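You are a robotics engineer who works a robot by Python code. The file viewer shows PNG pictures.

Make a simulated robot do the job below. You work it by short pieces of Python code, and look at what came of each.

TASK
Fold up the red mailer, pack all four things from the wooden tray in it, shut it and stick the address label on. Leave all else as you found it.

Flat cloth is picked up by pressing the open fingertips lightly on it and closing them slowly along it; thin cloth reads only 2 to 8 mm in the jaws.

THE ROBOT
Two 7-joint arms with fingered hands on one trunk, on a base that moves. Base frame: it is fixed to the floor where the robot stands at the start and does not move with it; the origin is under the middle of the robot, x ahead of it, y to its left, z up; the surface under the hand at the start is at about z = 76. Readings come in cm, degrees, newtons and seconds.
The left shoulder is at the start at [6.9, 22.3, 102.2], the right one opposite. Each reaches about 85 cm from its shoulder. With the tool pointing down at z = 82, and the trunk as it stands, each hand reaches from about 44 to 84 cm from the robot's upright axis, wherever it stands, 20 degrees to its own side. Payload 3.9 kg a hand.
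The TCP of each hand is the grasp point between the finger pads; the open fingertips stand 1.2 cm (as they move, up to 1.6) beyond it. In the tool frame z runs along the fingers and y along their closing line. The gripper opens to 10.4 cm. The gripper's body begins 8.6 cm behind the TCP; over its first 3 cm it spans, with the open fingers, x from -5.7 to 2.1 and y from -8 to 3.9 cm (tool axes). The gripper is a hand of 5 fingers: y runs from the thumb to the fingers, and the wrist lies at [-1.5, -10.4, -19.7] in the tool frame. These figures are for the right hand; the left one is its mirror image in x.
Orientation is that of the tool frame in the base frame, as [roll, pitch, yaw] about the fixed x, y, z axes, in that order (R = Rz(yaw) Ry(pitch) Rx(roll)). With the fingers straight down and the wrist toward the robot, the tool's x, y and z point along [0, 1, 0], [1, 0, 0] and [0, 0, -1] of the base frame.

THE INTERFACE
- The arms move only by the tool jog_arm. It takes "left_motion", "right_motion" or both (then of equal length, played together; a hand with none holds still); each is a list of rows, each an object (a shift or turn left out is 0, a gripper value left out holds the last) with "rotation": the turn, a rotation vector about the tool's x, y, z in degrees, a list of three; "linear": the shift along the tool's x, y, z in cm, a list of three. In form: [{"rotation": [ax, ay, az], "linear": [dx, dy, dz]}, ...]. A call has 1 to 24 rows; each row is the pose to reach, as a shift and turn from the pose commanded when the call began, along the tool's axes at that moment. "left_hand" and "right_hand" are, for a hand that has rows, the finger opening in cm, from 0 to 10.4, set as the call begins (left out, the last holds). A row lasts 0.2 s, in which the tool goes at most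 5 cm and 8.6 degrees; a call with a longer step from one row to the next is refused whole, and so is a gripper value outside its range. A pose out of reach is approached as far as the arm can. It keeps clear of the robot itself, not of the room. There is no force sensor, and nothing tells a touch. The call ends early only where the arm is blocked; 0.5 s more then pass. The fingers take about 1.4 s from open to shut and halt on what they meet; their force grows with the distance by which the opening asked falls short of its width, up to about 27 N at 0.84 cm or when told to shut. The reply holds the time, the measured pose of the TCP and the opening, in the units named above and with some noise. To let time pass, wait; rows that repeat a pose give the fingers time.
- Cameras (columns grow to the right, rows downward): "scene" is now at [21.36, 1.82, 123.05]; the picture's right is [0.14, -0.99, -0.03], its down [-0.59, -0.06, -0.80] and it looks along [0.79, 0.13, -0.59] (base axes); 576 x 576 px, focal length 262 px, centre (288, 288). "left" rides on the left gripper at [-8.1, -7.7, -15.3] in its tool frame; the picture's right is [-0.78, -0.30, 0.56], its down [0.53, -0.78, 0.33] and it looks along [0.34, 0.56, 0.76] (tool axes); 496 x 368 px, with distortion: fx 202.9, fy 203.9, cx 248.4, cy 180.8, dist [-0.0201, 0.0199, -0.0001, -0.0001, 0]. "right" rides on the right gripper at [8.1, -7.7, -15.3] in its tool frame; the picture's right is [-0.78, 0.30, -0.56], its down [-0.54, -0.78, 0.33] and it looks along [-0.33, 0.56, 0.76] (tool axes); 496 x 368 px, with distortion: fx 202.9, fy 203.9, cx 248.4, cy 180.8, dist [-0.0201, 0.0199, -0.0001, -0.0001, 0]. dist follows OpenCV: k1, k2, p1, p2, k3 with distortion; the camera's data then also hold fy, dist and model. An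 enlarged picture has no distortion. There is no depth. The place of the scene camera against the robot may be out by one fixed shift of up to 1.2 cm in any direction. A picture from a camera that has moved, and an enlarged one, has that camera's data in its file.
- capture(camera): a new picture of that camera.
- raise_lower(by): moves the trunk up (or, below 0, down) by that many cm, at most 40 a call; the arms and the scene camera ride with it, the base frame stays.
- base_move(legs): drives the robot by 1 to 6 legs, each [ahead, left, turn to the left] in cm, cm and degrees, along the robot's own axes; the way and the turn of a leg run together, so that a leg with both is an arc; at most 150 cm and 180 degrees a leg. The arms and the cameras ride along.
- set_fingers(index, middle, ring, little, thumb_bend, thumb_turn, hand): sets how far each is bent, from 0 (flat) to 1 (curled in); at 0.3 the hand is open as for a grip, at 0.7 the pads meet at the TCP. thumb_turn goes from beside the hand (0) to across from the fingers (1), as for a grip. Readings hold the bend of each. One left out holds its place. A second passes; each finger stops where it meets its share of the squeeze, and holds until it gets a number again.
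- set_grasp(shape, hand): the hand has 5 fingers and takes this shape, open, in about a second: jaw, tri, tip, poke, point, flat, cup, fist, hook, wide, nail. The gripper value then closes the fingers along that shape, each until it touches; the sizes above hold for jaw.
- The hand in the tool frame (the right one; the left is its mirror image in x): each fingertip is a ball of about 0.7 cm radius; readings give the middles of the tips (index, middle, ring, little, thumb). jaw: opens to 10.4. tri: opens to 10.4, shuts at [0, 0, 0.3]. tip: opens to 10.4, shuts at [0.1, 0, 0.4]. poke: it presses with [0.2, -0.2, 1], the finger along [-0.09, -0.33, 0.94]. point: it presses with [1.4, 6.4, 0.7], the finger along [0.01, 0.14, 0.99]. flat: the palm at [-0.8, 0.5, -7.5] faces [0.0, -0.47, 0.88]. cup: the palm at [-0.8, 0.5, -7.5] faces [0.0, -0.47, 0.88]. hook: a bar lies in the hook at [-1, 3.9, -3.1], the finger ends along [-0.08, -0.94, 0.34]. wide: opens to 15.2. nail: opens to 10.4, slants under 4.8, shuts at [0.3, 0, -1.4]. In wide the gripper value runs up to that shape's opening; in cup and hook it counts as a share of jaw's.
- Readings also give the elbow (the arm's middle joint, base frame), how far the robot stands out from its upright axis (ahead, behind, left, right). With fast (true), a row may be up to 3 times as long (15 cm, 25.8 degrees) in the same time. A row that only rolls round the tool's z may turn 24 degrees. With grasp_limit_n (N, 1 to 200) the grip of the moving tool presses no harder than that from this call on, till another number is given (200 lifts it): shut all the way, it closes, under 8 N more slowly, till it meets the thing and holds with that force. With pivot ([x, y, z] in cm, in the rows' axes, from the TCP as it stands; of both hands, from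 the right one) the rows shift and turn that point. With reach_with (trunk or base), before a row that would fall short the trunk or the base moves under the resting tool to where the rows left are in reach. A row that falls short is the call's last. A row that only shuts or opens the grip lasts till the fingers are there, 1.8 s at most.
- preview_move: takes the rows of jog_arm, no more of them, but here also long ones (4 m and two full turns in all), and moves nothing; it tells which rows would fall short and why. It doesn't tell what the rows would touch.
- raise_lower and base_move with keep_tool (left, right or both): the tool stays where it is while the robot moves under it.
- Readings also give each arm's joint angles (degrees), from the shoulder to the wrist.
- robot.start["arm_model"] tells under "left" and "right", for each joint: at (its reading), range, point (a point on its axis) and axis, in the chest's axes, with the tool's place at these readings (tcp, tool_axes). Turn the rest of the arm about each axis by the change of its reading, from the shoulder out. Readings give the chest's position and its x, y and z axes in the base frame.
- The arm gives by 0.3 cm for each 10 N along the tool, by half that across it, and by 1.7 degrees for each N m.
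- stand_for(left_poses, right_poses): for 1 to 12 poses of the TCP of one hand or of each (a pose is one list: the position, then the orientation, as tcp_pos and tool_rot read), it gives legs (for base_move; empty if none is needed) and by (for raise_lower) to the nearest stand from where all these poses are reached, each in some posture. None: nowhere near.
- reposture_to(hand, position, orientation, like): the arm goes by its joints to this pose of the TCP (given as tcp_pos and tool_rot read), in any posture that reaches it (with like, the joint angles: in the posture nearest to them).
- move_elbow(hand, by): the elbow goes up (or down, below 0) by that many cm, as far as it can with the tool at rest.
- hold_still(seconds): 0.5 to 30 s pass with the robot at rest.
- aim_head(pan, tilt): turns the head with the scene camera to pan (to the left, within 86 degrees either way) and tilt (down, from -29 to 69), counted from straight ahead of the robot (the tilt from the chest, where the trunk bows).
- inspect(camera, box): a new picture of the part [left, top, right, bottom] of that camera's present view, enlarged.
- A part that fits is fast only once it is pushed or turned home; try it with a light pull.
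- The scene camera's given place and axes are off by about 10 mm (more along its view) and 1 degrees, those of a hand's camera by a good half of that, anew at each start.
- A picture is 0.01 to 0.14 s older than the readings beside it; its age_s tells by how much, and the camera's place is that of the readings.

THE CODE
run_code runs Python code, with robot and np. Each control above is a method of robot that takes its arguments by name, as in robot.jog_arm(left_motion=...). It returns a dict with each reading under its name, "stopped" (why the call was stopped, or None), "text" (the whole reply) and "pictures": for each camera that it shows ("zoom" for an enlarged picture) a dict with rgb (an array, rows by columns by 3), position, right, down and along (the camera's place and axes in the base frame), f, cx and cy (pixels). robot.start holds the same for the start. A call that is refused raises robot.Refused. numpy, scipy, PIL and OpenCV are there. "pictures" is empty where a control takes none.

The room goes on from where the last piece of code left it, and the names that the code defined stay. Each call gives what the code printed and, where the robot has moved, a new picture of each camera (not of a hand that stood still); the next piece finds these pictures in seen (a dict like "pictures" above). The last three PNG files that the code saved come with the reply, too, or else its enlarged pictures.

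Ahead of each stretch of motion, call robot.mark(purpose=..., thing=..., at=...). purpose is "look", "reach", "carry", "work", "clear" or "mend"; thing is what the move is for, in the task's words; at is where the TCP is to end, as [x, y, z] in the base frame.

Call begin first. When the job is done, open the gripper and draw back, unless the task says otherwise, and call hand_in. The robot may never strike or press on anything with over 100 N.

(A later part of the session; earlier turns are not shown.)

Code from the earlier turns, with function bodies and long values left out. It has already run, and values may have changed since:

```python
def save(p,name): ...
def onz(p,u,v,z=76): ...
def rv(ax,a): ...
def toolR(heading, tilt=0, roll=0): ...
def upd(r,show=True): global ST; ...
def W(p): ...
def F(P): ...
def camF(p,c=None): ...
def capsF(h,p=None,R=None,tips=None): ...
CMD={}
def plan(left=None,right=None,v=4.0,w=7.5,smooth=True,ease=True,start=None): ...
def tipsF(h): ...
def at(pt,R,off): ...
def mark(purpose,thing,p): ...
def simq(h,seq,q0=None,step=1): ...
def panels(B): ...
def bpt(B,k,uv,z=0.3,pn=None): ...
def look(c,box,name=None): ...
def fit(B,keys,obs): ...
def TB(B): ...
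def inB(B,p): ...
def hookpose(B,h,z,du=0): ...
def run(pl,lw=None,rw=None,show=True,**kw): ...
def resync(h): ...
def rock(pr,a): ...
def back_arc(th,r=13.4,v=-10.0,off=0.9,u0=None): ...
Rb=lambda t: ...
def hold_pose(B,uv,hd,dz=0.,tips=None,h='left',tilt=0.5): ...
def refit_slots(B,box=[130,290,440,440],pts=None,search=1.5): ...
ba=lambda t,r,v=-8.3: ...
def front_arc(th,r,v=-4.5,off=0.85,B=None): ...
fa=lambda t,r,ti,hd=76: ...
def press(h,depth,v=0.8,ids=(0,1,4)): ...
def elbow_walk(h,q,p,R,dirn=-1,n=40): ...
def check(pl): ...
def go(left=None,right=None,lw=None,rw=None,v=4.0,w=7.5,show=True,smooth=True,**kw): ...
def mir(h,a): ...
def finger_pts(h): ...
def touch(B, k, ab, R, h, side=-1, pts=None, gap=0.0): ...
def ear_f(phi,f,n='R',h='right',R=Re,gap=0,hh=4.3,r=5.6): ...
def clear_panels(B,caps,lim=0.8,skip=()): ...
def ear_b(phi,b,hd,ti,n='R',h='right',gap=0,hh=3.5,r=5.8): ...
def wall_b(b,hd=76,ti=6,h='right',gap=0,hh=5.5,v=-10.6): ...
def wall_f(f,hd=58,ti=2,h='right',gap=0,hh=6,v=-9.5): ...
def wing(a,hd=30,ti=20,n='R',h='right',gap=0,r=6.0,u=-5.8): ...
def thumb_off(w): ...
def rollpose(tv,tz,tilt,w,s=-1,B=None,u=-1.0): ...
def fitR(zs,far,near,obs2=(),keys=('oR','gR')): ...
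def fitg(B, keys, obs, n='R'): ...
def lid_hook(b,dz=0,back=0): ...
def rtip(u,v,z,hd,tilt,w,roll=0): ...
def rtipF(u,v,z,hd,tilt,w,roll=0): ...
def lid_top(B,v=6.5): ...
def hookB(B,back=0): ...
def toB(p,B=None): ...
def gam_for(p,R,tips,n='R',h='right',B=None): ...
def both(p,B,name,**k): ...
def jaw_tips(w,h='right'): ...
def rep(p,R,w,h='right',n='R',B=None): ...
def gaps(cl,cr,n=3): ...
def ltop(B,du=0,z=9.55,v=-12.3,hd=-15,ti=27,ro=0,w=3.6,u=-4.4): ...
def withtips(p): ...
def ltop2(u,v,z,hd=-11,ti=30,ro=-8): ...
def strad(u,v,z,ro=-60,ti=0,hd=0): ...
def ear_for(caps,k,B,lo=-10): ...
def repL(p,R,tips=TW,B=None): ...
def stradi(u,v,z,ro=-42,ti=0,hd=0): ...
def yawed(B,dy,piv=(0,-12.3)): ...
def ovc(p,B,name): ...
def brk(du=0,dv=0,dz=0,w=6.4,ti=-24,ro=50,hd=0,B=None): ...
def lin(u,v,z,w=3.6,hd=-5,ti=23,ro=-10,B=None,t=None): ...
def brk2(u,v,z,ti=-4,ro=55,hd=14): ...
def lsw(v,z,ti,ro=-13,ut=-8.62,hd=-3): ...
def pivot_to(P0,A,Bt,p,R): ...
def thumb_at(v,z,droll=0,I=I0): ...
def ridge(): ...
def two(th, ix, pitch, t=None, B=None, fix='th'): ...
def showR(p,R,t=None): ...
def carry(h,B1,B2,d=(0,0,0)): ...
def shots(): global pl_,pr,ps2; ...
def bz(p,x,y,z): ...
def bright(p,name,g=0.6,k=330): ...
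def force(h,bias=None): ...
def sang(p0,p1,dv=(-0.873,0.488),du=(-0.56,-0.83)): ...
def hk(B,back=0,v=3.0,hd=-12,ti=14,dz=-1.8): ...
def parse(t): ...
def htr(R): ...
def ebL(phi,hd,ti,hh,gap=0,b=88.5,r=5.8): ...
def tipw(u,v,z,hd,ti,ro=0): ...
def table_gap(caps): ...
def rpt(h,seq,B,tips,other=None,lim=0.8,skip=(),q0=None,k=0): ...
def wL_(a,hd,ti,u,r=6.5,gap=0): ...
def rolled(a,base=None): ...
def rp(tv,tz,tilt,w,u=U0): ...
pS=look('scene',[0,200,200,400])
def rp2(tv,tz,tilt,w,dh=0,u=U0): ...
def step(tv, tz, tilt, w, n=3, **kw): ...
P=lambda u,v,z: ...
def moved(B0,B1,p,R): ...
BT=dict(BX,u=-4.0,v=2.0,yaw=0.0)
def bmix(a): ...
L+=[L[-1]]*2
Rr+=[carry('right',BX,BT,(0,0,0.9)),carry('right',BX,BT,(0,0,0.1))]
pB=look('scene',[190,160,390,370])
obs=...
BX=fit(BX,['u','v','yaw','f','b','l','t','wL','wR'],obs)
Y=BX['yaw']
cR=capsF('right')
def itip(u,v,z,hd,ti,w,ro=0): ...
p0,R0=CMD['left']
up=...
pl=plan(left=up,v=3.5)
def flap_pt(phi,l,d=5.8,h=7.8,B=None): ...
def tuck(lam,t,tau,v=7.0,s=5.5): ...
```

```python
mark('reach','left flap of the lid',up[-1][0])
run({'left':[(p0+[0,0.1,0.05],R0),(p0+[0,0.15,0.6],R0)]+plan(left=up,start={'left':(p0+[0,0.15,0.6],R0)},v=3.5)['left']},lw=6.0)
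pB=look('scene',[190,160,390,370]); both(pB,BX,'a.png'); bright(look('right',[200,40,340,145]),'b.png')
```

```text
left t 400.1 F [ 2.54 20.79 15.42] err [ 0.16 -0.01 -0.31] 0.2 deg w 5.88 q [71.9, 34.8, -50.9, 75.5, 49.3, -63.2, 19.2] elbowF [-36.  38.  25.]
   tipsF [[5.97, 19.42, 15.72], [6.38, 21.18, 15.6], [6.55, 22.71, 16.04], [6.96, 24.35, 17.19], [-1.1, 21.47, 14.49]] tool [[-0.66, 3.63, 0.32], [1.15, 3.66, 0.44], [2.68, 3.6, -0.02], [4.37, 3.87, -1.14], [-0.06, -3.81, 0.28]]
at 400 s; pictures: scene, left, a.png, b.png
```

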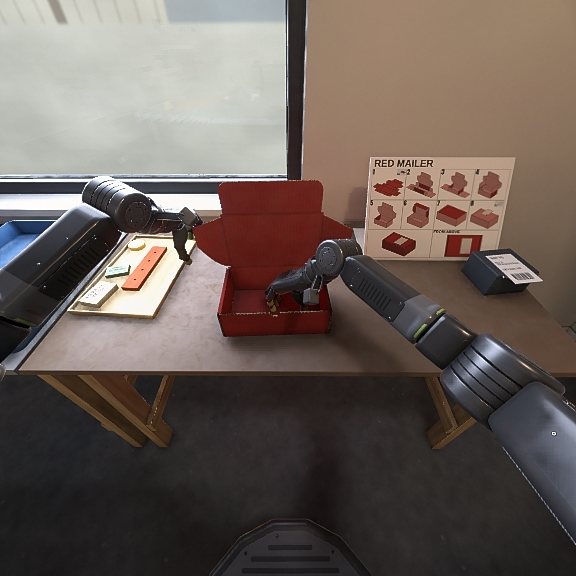

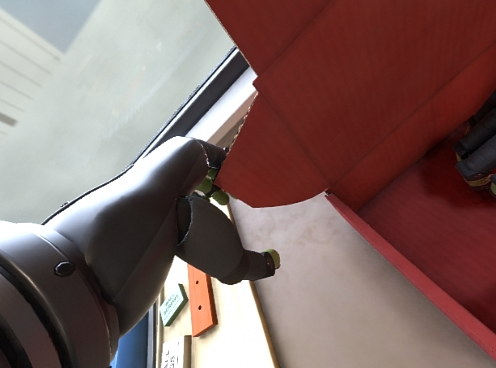

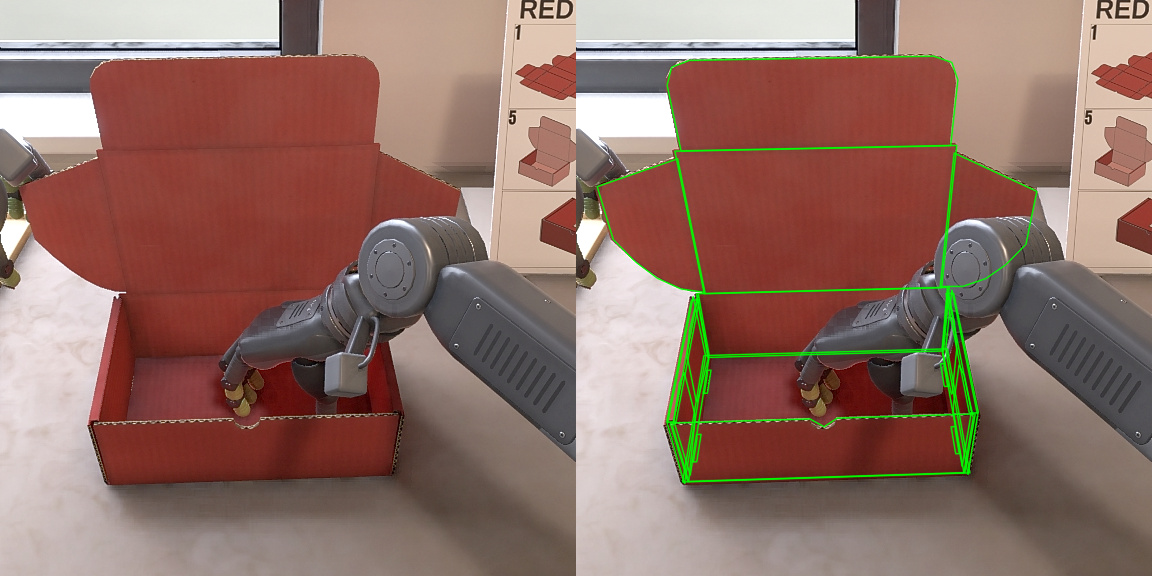

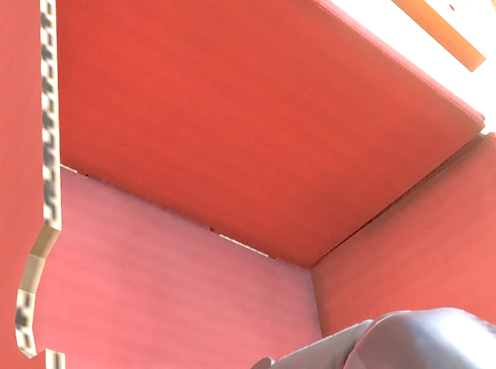

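```python
fl=[itip(9.0,17.0,16.1,-14,10,6),itip(6.8,16.9,15.9,-12,10,6),itip(4.9,16.6,15.6,-9,10,6),itip(3.2,15.9,15.2,-6,10,6)]
mark('work','left flap of the lid',fl[-1][0])
go(left=fl,v=1.6)
pB=look('scene',[180,160,380,370]); both(pB,dict(BX,l=19,wL=42),'a.png')
```

```text
left t 402.0 F [-4.36 18.63 14.64] err [ 0.14  0.13 -0.29] 0.1 deg w 5.99 q [65.9, 39.8, -52.0, 96.9, 37.9, -73.5, 41.3] elbowF [-40.  40.  23.]
   tipsF [[-0.59, 17.81, 14.98], [-0.61, 19.56, 14.83], [-0.66, 21.1, 15.27], [-0.49, 22.78, 16.42], [-8.06, 18.79, 13.71]] tool [[-0.6, 3.81, 0.32], [1.15, 3.66, 0.44], [2.68, 3.6, -0.02], [4.37, 3.87, -1.14], [-0.06, -3.81, 0.28]]
at 402 s; pictures: scene, left, a.png
```

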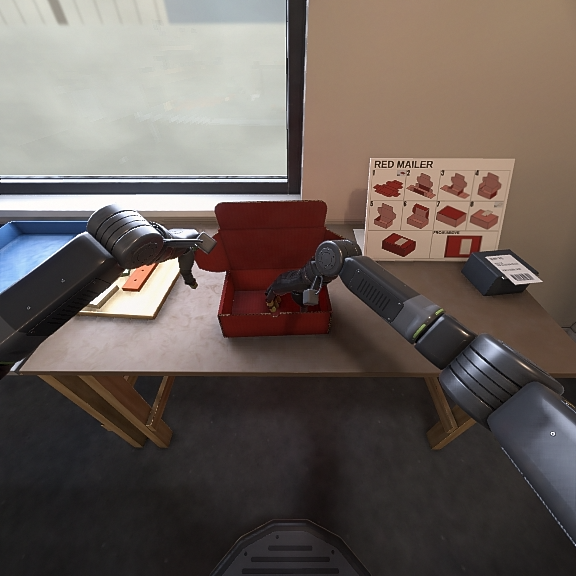

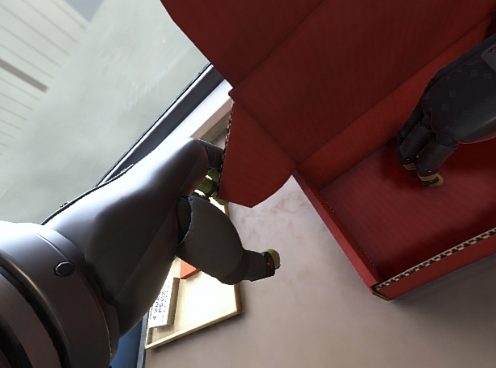

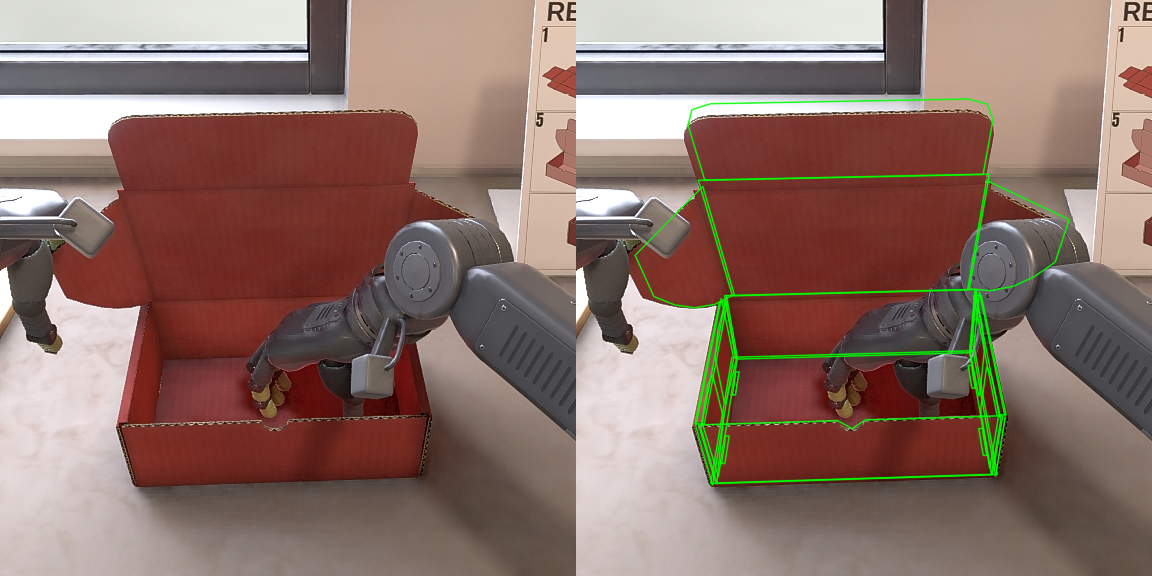

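```python
pL=look('left',[190,60,350,220])
obs=[(pB,'l',(31.3,11.5),(118,191)),(pB,'l',(31.3,-11.5),(414,183)),(pB,'wL',(22.6,18.6),(66,297)),(pB,'b',(15.95,12.25),(147,302)),(pB,'t',(38.9,0),(264,113))]
B2=fit(BX,['b','l','t','wL'],obs); both(pL,B2,'a.png'); print(toB(tipsF('left')[0]))
```

```text
fit {'b': 93.13, 'l': 12.6, 't': 2.6, 'wL': 31.48} res [0.1  0.11 0.08 0.04 0.03]
[ 3.44445338 16.02163331 14.97580023]
at 402 s; pictures: a.png
```

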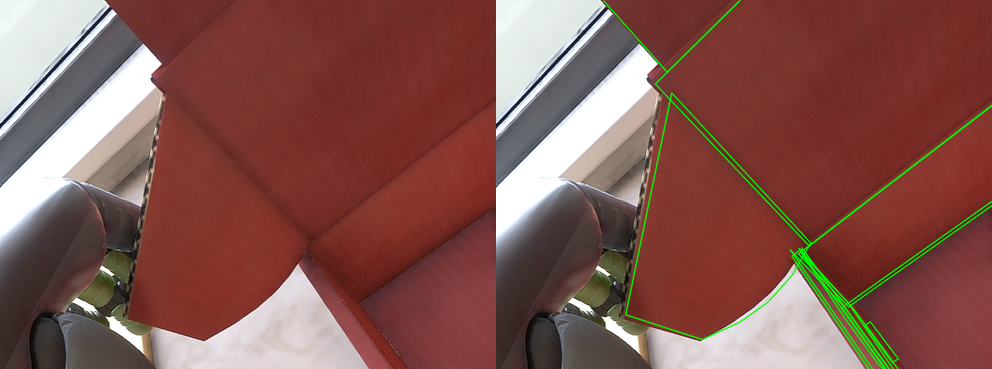

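```python
go(left=[itip(1.6,14.8,15.0,-3,10,6)],v=1.0,show=False)
def tuckp(lam,t,tau,v=8.0,s=5.5,ro=0,B0=None,dz=0.25):
    B0=B0 or BX; B=dict(B0,l=lam-(B0['b']-90),t=t); R=toolR(B0['yaw'],tau)@rv([0,1,0],ro)
    return (bpt(B,'t',(31.3+s,v),0.15)-R@np.array([0,0,0.2])+[0,0,dz],R),B
RO=[r for r in (12,-12) if (tuckp(0,0,0,ro=r)[0][1]@np.array([0,0,-1]))[1]>0][0]; print('RO',RO)
BX.update(b=90,l=9,wL=20,t=2.6)
side=tuckp(9,2.6,14,v=16.5,ro=RO)[0]
wp=[itip(4.0,16.2,15.6,-6,10,6),itip(6.4,17.0,18,-6,10,6),itip(7.0,17.2,24,-3,12,6),side]
mark('reach','tuck flap of the lid',tuckp(9,2.6,14,ro=RO)[0][0])
go(left=wp,v=2.8)
pB=look('scene',[180,150,380,360]); both(pB,BX,'a.png'); pL=look('left',[130,40,400,240]); both(pL,BX,'b.png')
```

```text
RO -12
left t 405.9 F [ 0.32 18.2  28.88] err [-0.01 -0.17 -0.26] 0.2 deg w 5.96 q [79.4, 34.1, -44.1, 84.7, 46.9, -76.6, 39.0] elbowF [-36.  38.  29.]
   tipsF [[4.03, 17.75, 29.39], [3.99, 19.38, 29.11], [3.83, 20.97, 29.23], [3.84, 22.86, 30.02], [-3.3, 17.93, 27.71]] tool [[-0.51, 3.7, 0.5], [1.15, 3.66, 0.44], [2.68, 3.6, -0.02], [4.37, 3.87, -1.14], [-0.06, -3.81, 0.28]]
at 406 s; pictures: scene, left, a.png, b.png
```

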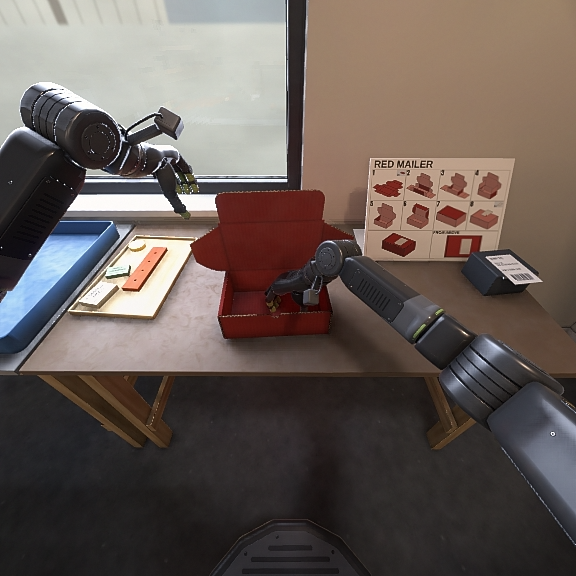

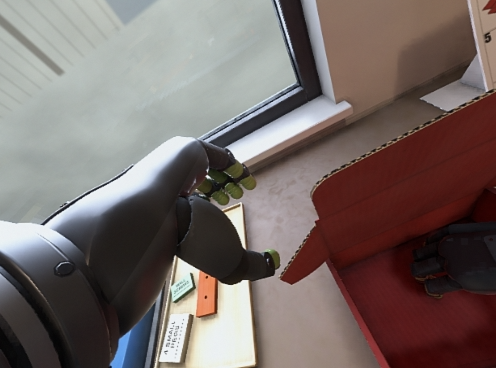

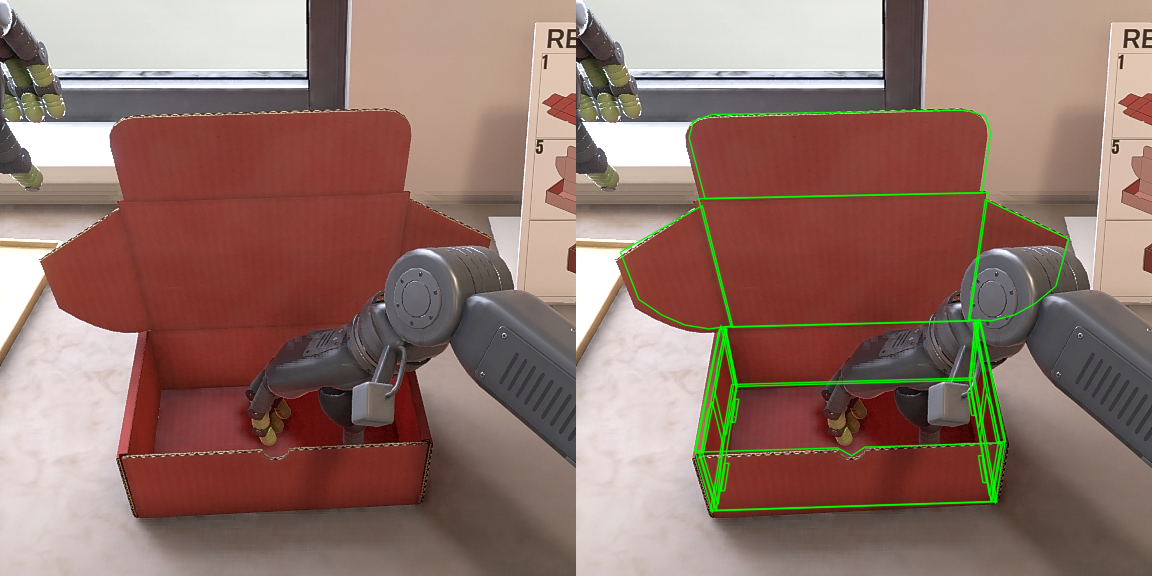

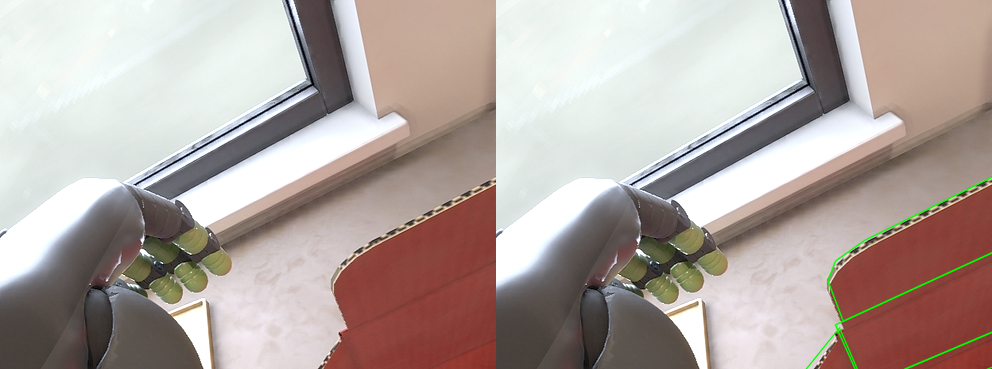

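```python
obs=[(pB,'oL',(-8,12.65,0.15),(134,516)),(pB,'oL',(-8,20.65,0.15),(118,457)),(pB,'f',(-16.05,12.25,0.15),(123,457)),(pB,'f',(-16.05,-12.25,0.15),(426,445)),(pB,'oR',(-8,-12.65,0.15),(421,503)),(pB,'b',(15.95,12.25),(143,330)),(pB,'base',(7.8,11.75),(161,388)),
(pB,'l',(31.3,11.5),(119,202)),(pB,'l',(31.3,-11.5),(409,192)),(pB,'wL',(28.1,18.6),(41,260)),(pB,'wL',(22.6,18.6),(60,305)),(pB,'wR',(28.1,-18.6),(490,239)),(pB,'t',(38.9,0),(260,113)),(pL,'l',(31.3,11.5),(340,331))]
BX=fit(BX,['u','v','yaw','f','b','l','t','wL','wR'],obs); Y=BX['yaw']; cR=capsF('right')
lam0=BX['b']-90+BX['l']
g0=tuckp(lam0,BX['t'],lam0+BX['t']+3,ro=RO)[0]
go(left=[g0],v=2.5,lw=4.0,show=False)
run({'left':[g0]},lw=0.0,grasp_limit_n=20)
sp=[(lam0-3,9,33),(lam0-6,22,46),(0,45,54),(-5,70,58),(-9,92,61),(-12,112,64)]
for a in sp:
    (p,R),B=tuckp(*a,ro=RO); c=capsF('left',p,R,jaw_tips(0.5,'left')); print(a,p.round(1),clear_panels(B,c,1,skip=('t',)),gaps(c,cR,1))
pL=look('left',[150,60,350,210]); both(pL,BX,'b.png'); print(force('left'))
```

```text
fit {'u': -3.57, 'v': 1.73, 'yaw': 3.54, 'f': 88.65, 'b': 90.16, 'l': 8.9, 't': 2.09, 'wL': 22.84, 'wR': 17.95} res [0.02 0.08 0.12 0.09 0.03 0.08 0.01 0.05 0.04 0.1  0.09 0.02 0.05 0.06]
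left t 410.0 F [ 0.43  9.89 28.86] err [ 0.1  -0.14 -0.29] 0.4 deg w 0.17 q [81.9, 24.8, -48.8, 84.2, 40.2, -80.1, 48.1] elbowF [-33.  33.  29.]
   tipsF [[0.84, 9.44, 28.83], [0.77, 10.97, 28.43], [0.74, 12.64, 28.15], [0.34, 14.25, 29.13], [-0.36, 9.8, 28.48]] tool [[-0.44, 0.37, 0.21], [1.14, 0.29, 0.28], [2.83, 0.29, 0.22], [4.22, 0.23, -1.12], [-0.01, -0.86, 0.18]]
(6.059999999999997, 9, 33) [ 0.7 10.1 29.1] {} [(np.float64(17.8), 17, 0)]
(3.059999999999997, 22, 46) [ 0.6 10.  28.8] {} [(np.float64(14.0), 2, 2)]
(0, 45, 54) [-0.2 10.  27.8] {} [(np.float64(11.0), 2, 2)]
(-5, 70, 58) [ 0.  10.  26.1] {} [(np.float64(8.6), 2, 2)]
(-9, 92, 61) [ 0.6 10.  24.3] {} [(np.float64(6.6), 2, 2)]
(-12, 112, 64) [ 1.4 10.1 22.5] {} [(np.float64(5.0), 2, 2)]
[ 8. -5. -5.]
at 410 s; pictures: scene, left, b.png
```

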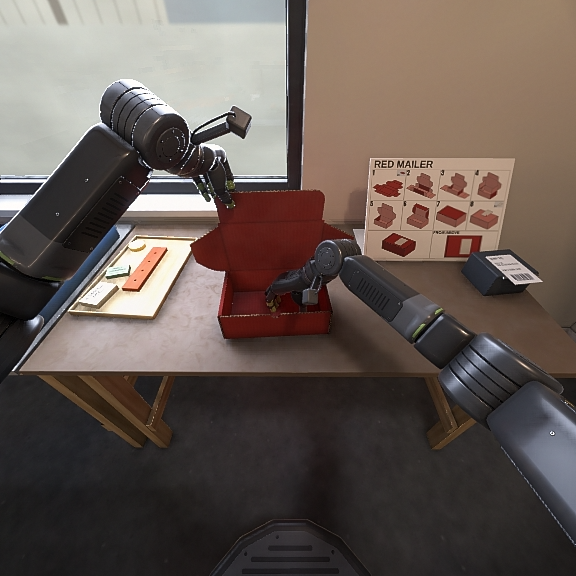

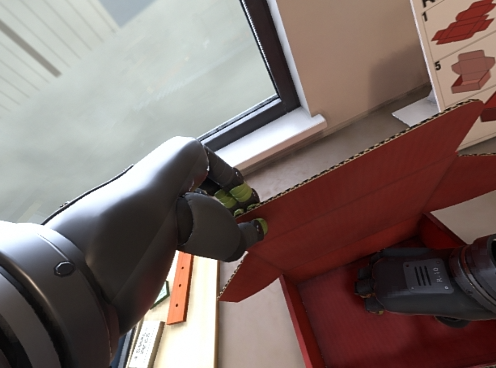

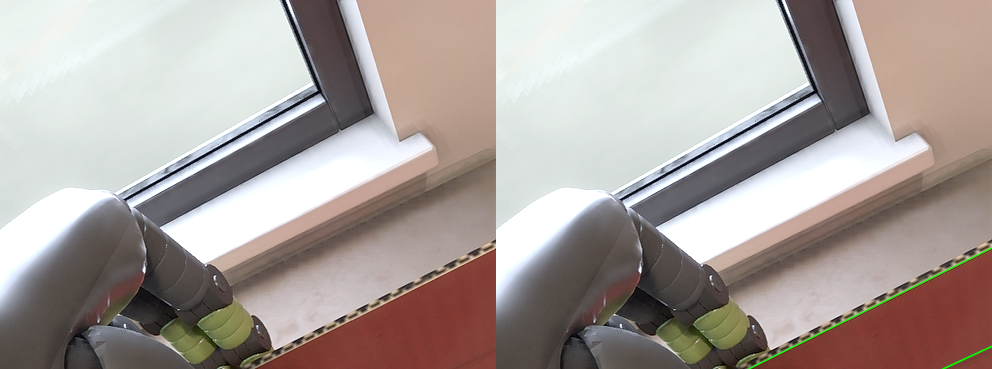

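```python
seq=[tuckp(*a,ro=RO)[0] for a in sp]
mark('work','tuck flap of the lid',seq[-1][0])
go(left=seq[:3],v=1.2,w=5)
print(force('left'),force('right',[0.2,0.02,0.3]))
B2=tuckp(*sp[2],ro=RO)[1]
pB=look('scene',[180,150,380,360]); both(pB,B2,'a.png'); pL=look('left',[200,60,496,282]); both(pL,B2,'b.png')
```

```text
left t 412.6 F [-0.52  9.7  28.24] err [-0.32 -0.29  0.48] 0.5 deg w 0.05 q [60.6, 33.0, -50.9, 105.9, -8.6, -53.8, 68.6] elbowF [-39.  37.  20.]
   tipsF [[0.05, 9.4, 28.72], [0.21, 10.72, 28.2], [0.08, 12.46, 28.05], [-0.79, 14.05, 28.57], [-0.82, 9.68, 27.61]] tool [[-0.29, 0.72, 0.23], [1.09, 0.43, 0.44], [2.81, 0.28, 0.14], [4.22, 0.23, -1.12], [0.02, -0.68, 0.12]]
[ -6. -19.  29.] [14. 15. 23.]
at 413 s; pictures: scene, left, a.png, b.png
```

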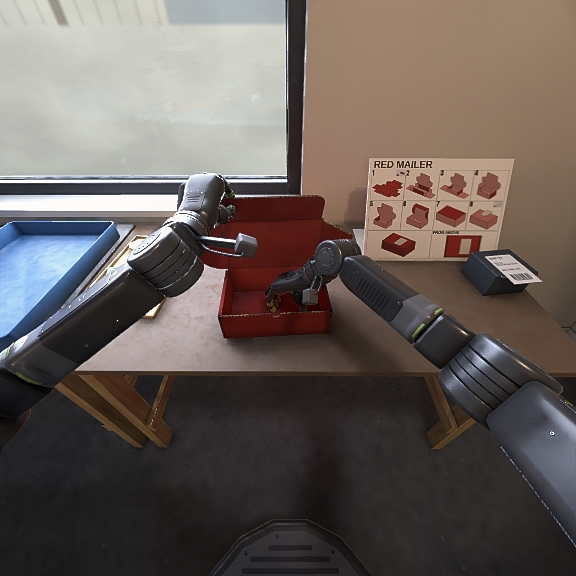

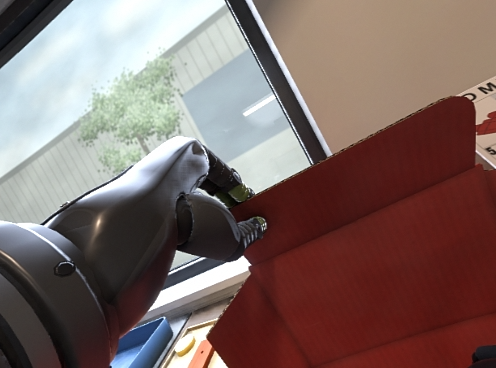

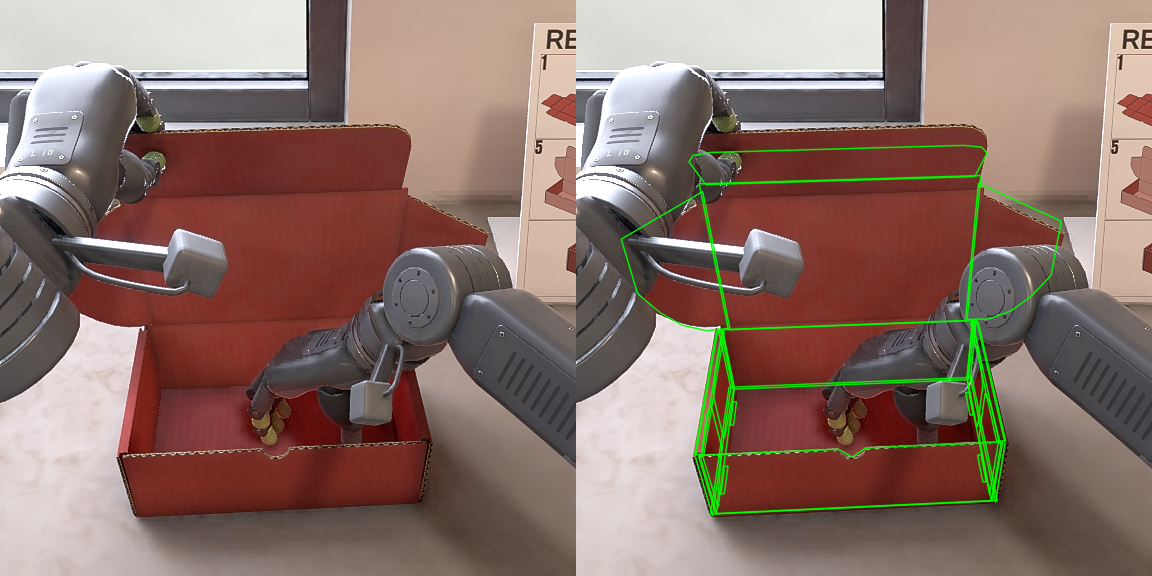

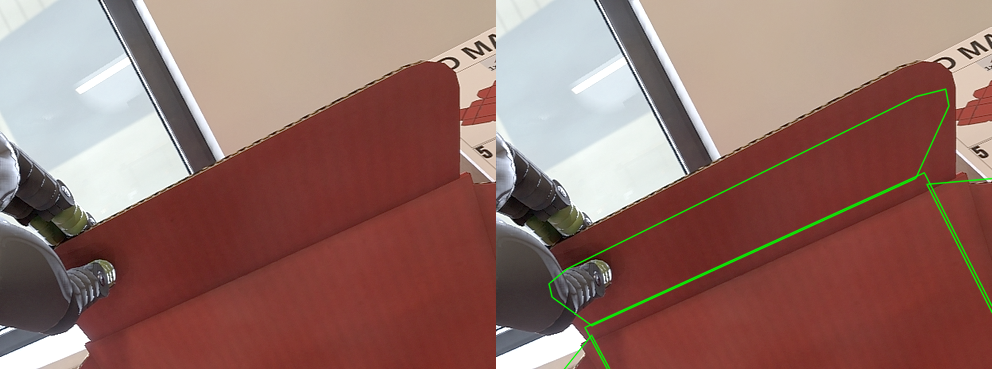

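```python
obs=[(pB,'l',(31.3,-11.5),(406,188)),(pB,'b',(15.95,12.25),(143,326)),(pB,'t',(38.9,0),(260,130)),(pB,'wR',(28.1,-18.6),(487,234)),(pL,'l',(31.3,-11.5),(468,174)),(pL,'l',(31.3,11.5),(85,345)),(pL,'t',(38.9,-8.5),(412,65))]
B3=fit(BX,['b','l','t'],obs); both(pL,B3,'b.png')
Ti=np.linalg.inv(panels(B3)['t'][0]); print([(Ti@np.r_[p,1])[:3].round(2) for p in tipsF('left')], ST['left_bend'])
```

```text
fit {'b': 89.34, 'l': 9.28, 't': 19.26} res [0.21 0.25 0.33 0.23 0.14 0.04 0.45]
[array([36.84,  7.43, -0.91]), array([36.27,  8.74, -0.88]), array([36.14, 10.48, -0.79]), array([36.96, 12.13, -0.35]), array([36.26,  7.77,  0.36])] [0.7, 0.71, 0.71, 0.72, 0.68, 1.0]
at 413 s; pictures: b.png
```

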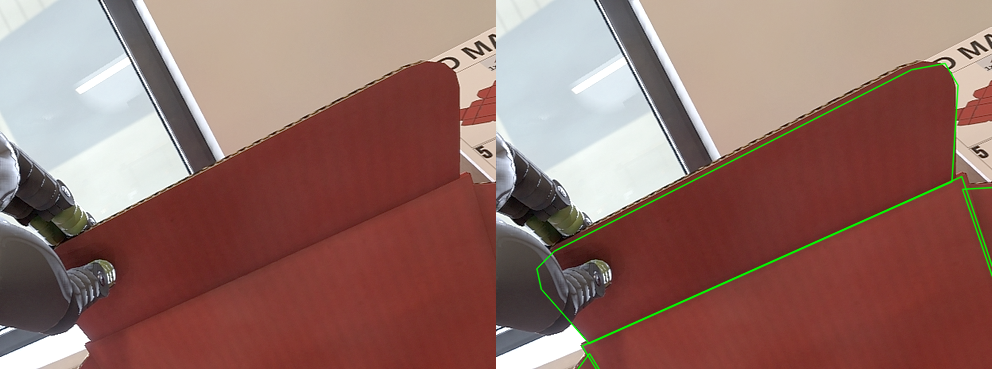

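```python
sp2=[(5,35,63),(1,55,68)]
seq=[tuckp(*a,ro=RO,s=5.0)[0] for a in sp2]
go(left=seq,v=0.7,w=3.5)
print(force('left'),force('right',[0.2,0.02,0.3]))
B2=tuckp(*sp2[-1],ro=RO)[1]
pB=look('scene',[180,150,380,360]); both(pB,B2,'a.png'); pL=look('left',[200,60,496,282]); both(pL,B2,'b.png')
```

```text
left t 414.5 F [-1.04  9.68 27.16] err [-0.3  -0.28  0.54] 0.5 deg w 0.01 q [49.2, 30.5, -46.9, 104.5, -36.9, -42.7, 80.5] elbowF [-42.  36.  15.]
   tipsF [[-0.58, 9.38, 27.5], [-0.32, 10.7, 27.32], [-0.49, 12.19, 27.14], [-1.4, 14.03, 27.47], [-1.18, 9.67, 26.36]] tool [[-0.26, 0.48, 0.34], [1.09, 0.43, 0.44], [2.55, 0.23, 0.12], [4.22, 0.23, -1.12], [0.03, -0.79, 0.16]]
[ -5. -17.  37.] [16. 18. 22.]
at 415 s; pictures: scene, left, a.png, b.png
```

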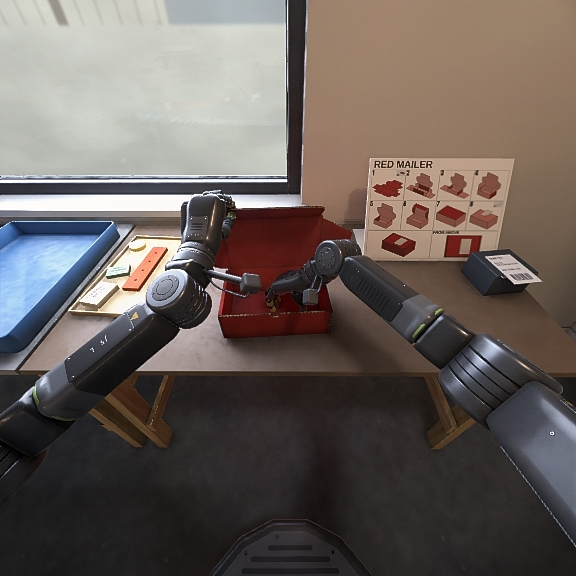

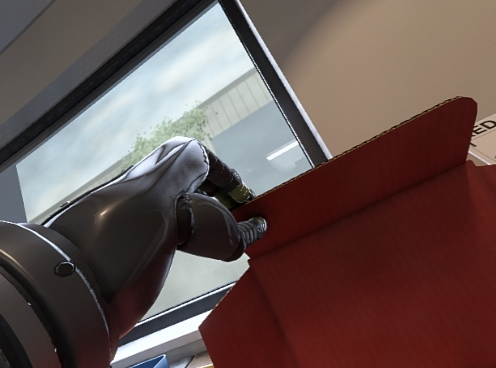

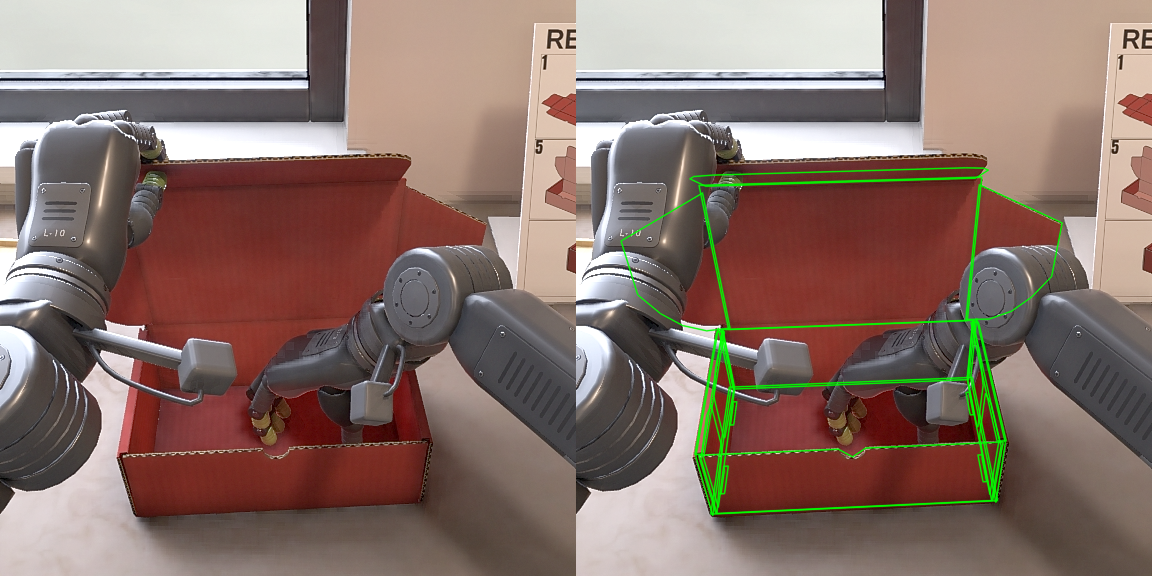

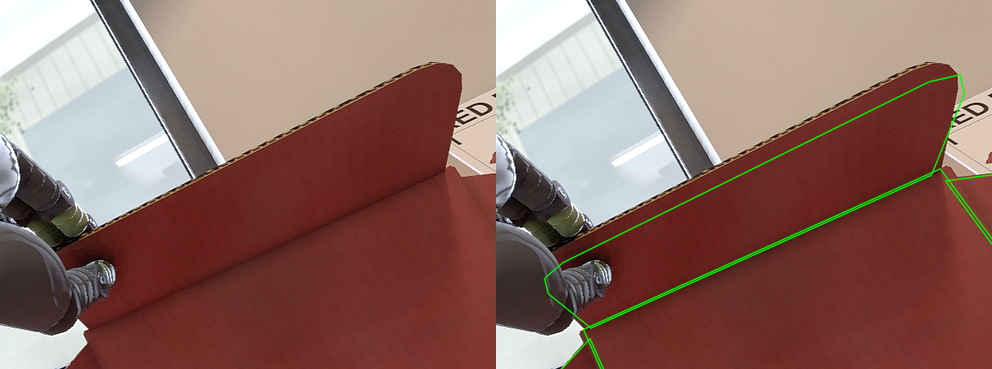

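```python
sp3=[(-4,76,69),(-8,96,70),(-11,118,71)]
for a in sp3:
    (p,R),B=tuckp(*a,ro=RO,s=5.0); c=capsF('left',p,R,jaw_tips(0.5,'left')); print(a,clear_panels(B,c,1.5,skip=('t',)),gaps(c,cR,1))
seq=[tuckp(*a,ro=RO,s=5.0,dz=0.0)[0] for a in sp3]
go(left=seq,v=1.0,w=3.5)
print(force('left'),force('right',[0.2,0.02,0.3]))
B2=tuckp(*sp3[-1],ro=RO)[1]
pB=look('scene',[180,150,380,360]); both(pB,B2,'a.png'); pL=look('left',[200,60,496,282]); both(pL,B2,'b.png')
```

```text
(-4, 76, 69) {} [(np.float64(5.8), 2, 2)]
(-8, 96, 70) {} [(np.float64(4.8), 2, 2)]
(-11, 118, 71) {} [(np.float64(4.0), 2, 2)]
left t 416.7 F [ 1.57  9.74 22.93] err [-0.24 -0.38  1.11] 2.1 deg w 0.1 q [43.7, 24.7, -43.1, 92.9, -60.3, -32.9, 96.0] elbowF [-43.  33.  12.]
   tipsF [[1.97, 9.2, 23.25], [2.52, 10.93, 23.43], [2.18, 12.43, 23.42], [1.18, 14.09, 23.26], [1.6, 9.94, 21.97]] tool [[-0.5, 0.42, 0.37], [1.28, 0.77, 0.57], [2.72, 0.67, 0.03], [4.22, 0.23, -1.12], [0.25, -0.9, 0.27]]
[  1. -24.  76.] [15. 16. 23.]
at 417 s; pictures: scene, left, a.png, b.png
```

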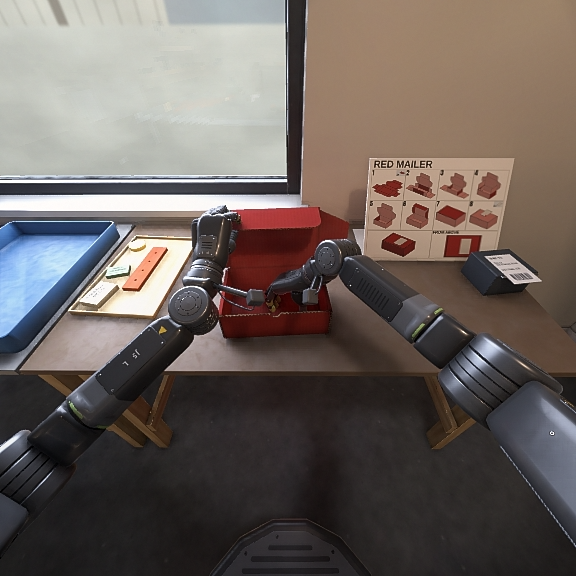

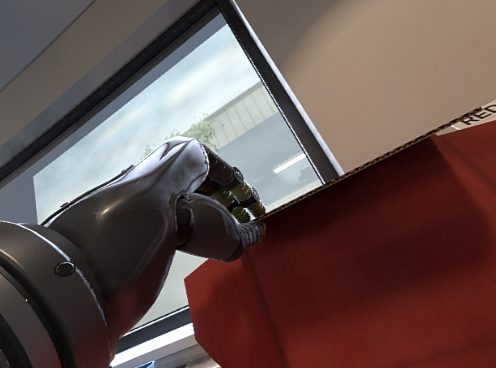

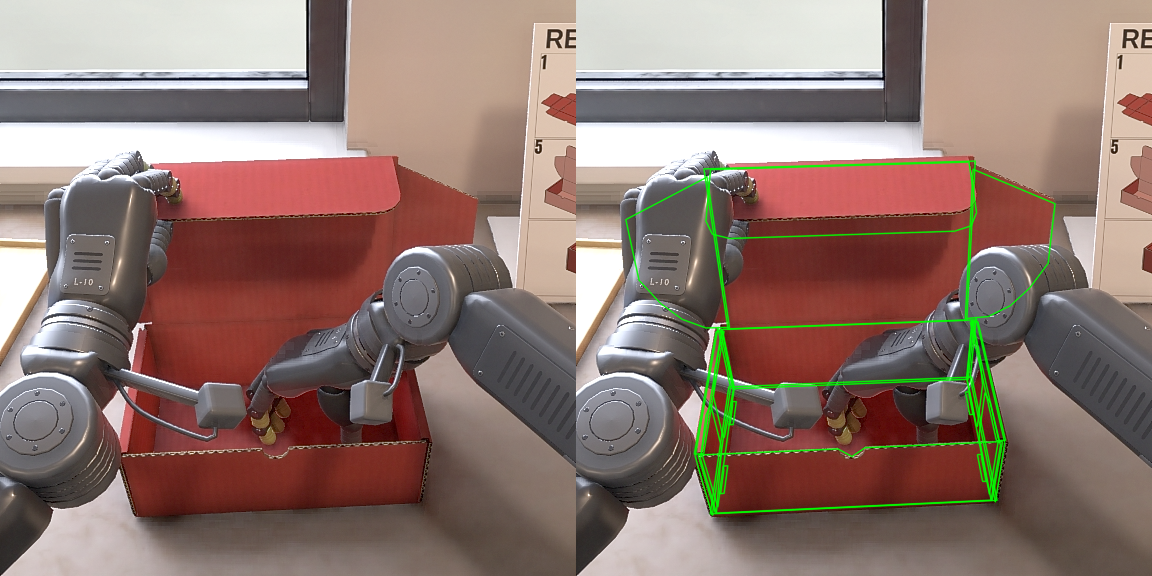

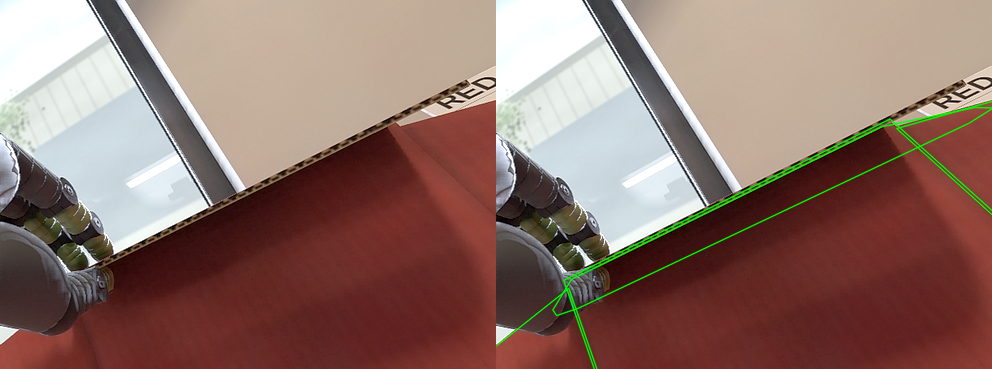

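```python
ps=camF(robot.capture(camera='scene')['pictures']['scene'],'scene')
print('feet',[onz(ps,*q,-76.1).round(0) for q in [(130,447),(140,445),(165,446),(172,437),(437,447),(455,440)]])
print('robot F',F(np.array([ST['robot x, y, heading'][0],ST['robot x, y, heading'][1],0])))
bk=[tuckp(*a,ro=RO,s=5.0,dz=0.4)[0] for a in [(-9,95,70),(-6,74,66),(-3,56,60)]]
pe,Re_=bk[-1]
outL=[(pe+Re_@[0,0,-4.5],Re_),(np.array([-13,18,31.]),toolR(0,35,-6)),(np.array([-17,27,25.]),toolR(0,12))]
pr0,Rr0=CMD['right']
outR=[(pr0+[0,0,4],Rr0),(pr0+[-1.5,-0.5,11],toolR(66,3)),(np.array([-15,-12,16.]),toolR(50,2)),(np.array([-27,-30,19.]),toolR(22,0))]
B4=dict(BX,b=88,l=-1,t=54)
pl=plan(left=outL,right=outR,start={'left':bk[-1],'right':CMD['right']})
for (p,R),(p2,R2),(q,e,el),(q2,e2,el2) in zip(pl['left'],pl['right'],simq('left',pl['left']),simq('right',pl['right'])):
    c=capsF('left',p,R,jaw_tips(7,'left')); c2=capsF('right',p2,R2,jaw_tips(6,'right'))
    print(p.round(1),q.round(0),round(e,2),clear_panels(B4,c,0.9),'|',p2.round(1),q2.round(0),round(e2,2),clear_panels(B4,c2,0.9),gaps(c,c2,1)[0][0])
```

```text
feet [array([-15.,  67., -76.]), array([-15.,  63., -76.]), array([-15.,  52., -76.]), array([-11.,  50., -76.]), array([-15., -66., -76.]), array([-12., -75., -76.])]
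robot F [-66.45890389  -2.01287456 -76.11401466]
[-0.7 10.2 27.8] [ 55.  32. -48. 105. -20. -48.  72.] 0.0 {} | [-5.2 -1.5  2.5] [ 68.   9. -57.  54.  72. -63. -34.] 0.01 {} 8.8
[-2.8 10.6 29. ] [ 55.  34. -48. 110. -17. -52.  71.] 0.0 {} | [-5.3 -1.5  6.2] [ 70.  11. -57.  59.  73. -66. -31.] 0.0 {} 8.3
[-4.8 11.2 29.6] [ 56.  37. -48. 116. -11. -57.  68.] 0.0 {} | [-6.1 -1.8  9.8] [ 72.  14. -56.  65.  73. -68. -27.] 0.0 {} 8.6
[-6.7 12.3 30.1] [ 58.  39. -47. 120.  -3. -64.  65.] 0.0 {} | [-7.8 -2.9 12.6] [ 72.  18. -55.  75.  72. -70. -18.] 0.0 {} 9.2
[-8.6 13.6 30.4] [ 60.  42. -46. 124.   5. -70.  63.] 0.0 {} | [-10.   -5.5  14.1] [ 71.  24. -54.  85.  70. -72.  -9.] 0.0 {} 11.3
[-10.3  15.1  30.8] [ 62.  45. -44. 126.  13. -75.  62.] 0.0 {} | [-12.2  -8.3  15. ] [ 69.  30. -53.  94.  69. -74.  -3.] 0.0 {} 14.2
[-11.9  16.6  30.9] [ 63.  47. -42. 128.  20. -79.  60.] 0.0 {} | [-14.4 -11.2  15.8] [ 68.  36. -51. 102.  69. -75.   3.] 0.0 {} 17.4
[-13.1  18.1  31. ] [ 65.  50. -40. 129.  27. -82.  59.] 0.0 {} | [-16.5 -14.   16.5] [ 66.  41. -49. 109.  68. -77.   9.] 0.0 {} 20.4
[-14.1  19.7  30.7] [ 66.  52. -39. 128.  34. -84.  57.] 0.0 {} | [-18.6 -17.   17.2] [ 64.  47. -47. 115.  68. -78.  15.] 0.0 {} 23.5
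[-15.   21.3  29.8] [ 67.  55. -38. 128.  40. -85.  54.] 0.0 {} | [-20.7 -20.   17.9] [ 63.  53. -45. 120.  69. -79.  19.] 0.0 {} 26.8
[-15.9  23.   28.6] [ 66.  58. -37. 127.  45. -85.  52.] 0.0 {} | [-22.7 -23.   18.4] [ 60.  60. -42. 125.  71. -79.  23.] 0.0 {} 30.3
[-16.5  24.8  27. ] [ 65.  60. -36. 125.  50. -85.  49.] 0.0 {} | [-24.6 -26.1  18.8] [ 58.  68. -39. 129.  72. -77.  26.] 0.0 {} 34.0
[-16.9  26.2  25.7] [ 64.  62. -36. 124.  52. -85.  46.] 0.0 {} | [-26.2 -28.6  19. ] [ 55.  75. -36. 131.  74. -74.  28.] 0.0 {} 37.0
[-17.  27.  25.] [ 63.  63. -37. 123.  54. -85.  45.] 0.0 {} | [-27. -30.  19.] [ 53.  79. -35. 132.  76. -72.  29.] 0.0 {} 38.8
at 417 s; pictures: none, as the robot has not moved
```

```python
outR=[(pr0+[0,0,4],Rr0),(pr0+[-1.5,-0.5,11],toolR(66,3)),(np.array([-15,-13,15.5]),toolR(50,2)),(np.array([-30,-38,15.]),toolR(22,0))]
mark('clear','tuck flap of the lid',outL[-1][0])
go(left=bk,v=1.6,w=4,show=False)
pl=plan(left=outL,right=outR); 
pl={'left':[CMD['left']]+pl['left'],'right':[CMD['right']]+pl['right']}
check(pl); run(pl,lw=7.0,grasp_limit_n=200)
BX.update(b=88,l=-1,t=54)
pB=look('scene',[180,150,380,360]); both(pB,BX,'a.png')
pT=look('scene',[70,215,200,345]); bright(pT,'b.png')
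```

```text
left t 424.6 F [-16.87  26.96  24.8 ] err [ 0.13 -0.04 -0.2 ] 0.5 deg w 6.77 q [63.3, 63.4, -36.1, 123.2, 54.3, -84.4, 45.2] elbowF [-48.  49.  28.]
   tipsF [[-12.7, 26.34, 25.25], [-12.69, 28.05, 25.33], [-12.64, 29.59, 25.7], [-12.76, 31.14, 26.98], [-20.95, 27.0, 23.62]] tool [[-0.59, 4.17, 0.42], [1.12, 4.19, 0.33], [2.66, 4.31, -0.03], [4.2, 4.44, -1.31], [0.01, -4.24, 0.31]]
right t 424.6 F [-30.08 -37.58  15.29] err [-0.08  0.42  0.29] 0.4 deg w 6.1 q [42.2, 105.2, -43.9, 131.6, 85.9, -40.9, 14.6] elbowF [-65. -57.  41.]
   tipsF [[-26.83, -35.62, 14.94], [-26.28, -37.19, 14.84], [-25.5, -38.75, 15.34], [-24.76, -40.18, 16.57], [-33.6, -39.0, 14.93]] tool [[0.62, 3.74, 0.36], [-1.04, 3.67, 0.46], [-2.78, 3.82, -0.03], [-4.39, 3.98, -1.25], [-0.01, -3.8, 0.34]]
at 425 s; pictures: scene, right, left, a.png, b.png
```

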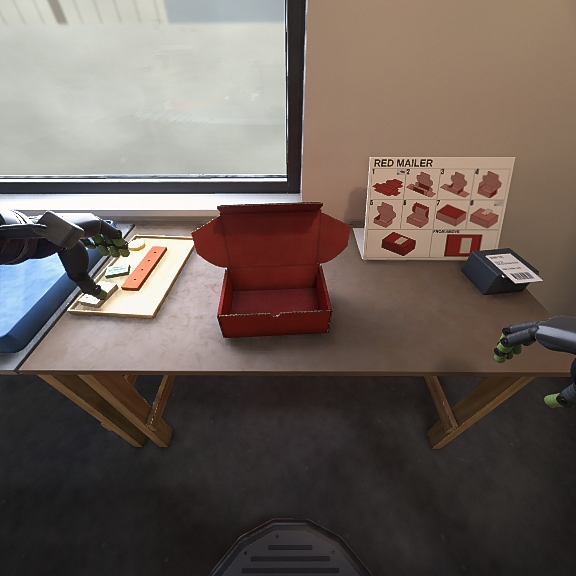

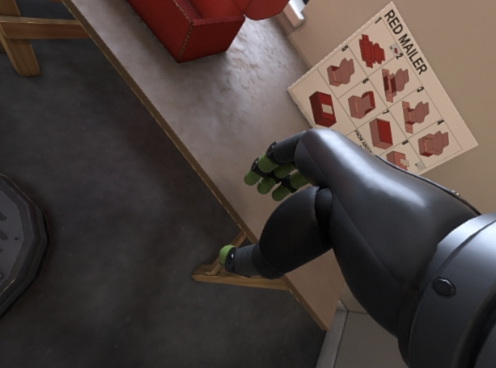

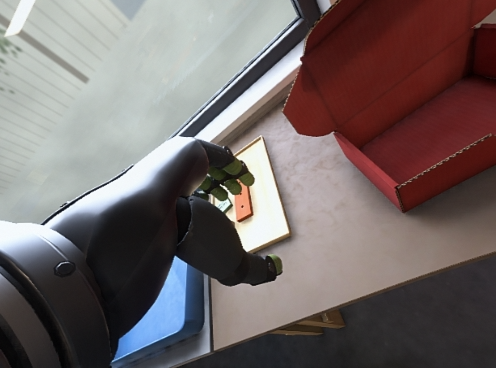

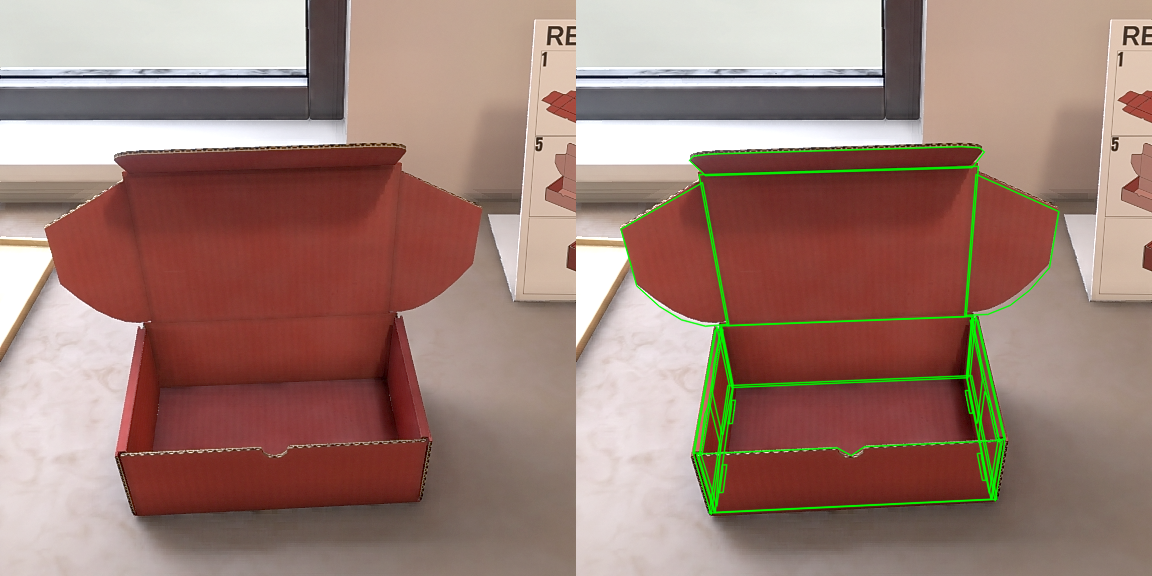

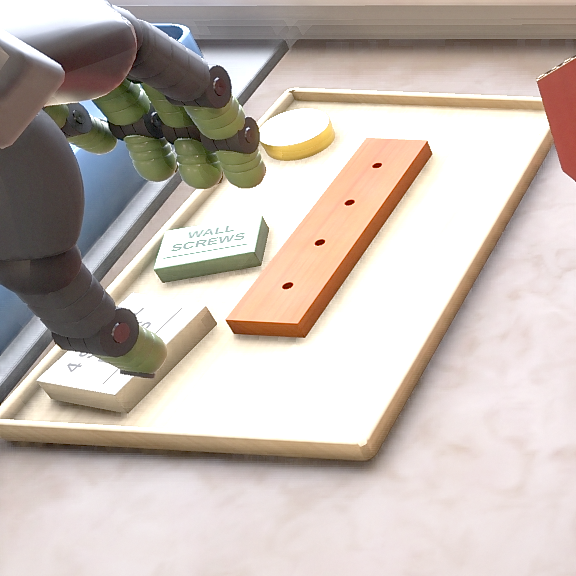

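```python
pR1=look('scene',[112,238,176,302]); bright(pR1,'a.png')
save(pS,'b.png')
pL1=look('left',[200,130,300,250]); save(pL1,'c.png')
```

```text
at 425 s; pictures: a.png, b.png, c.png
```

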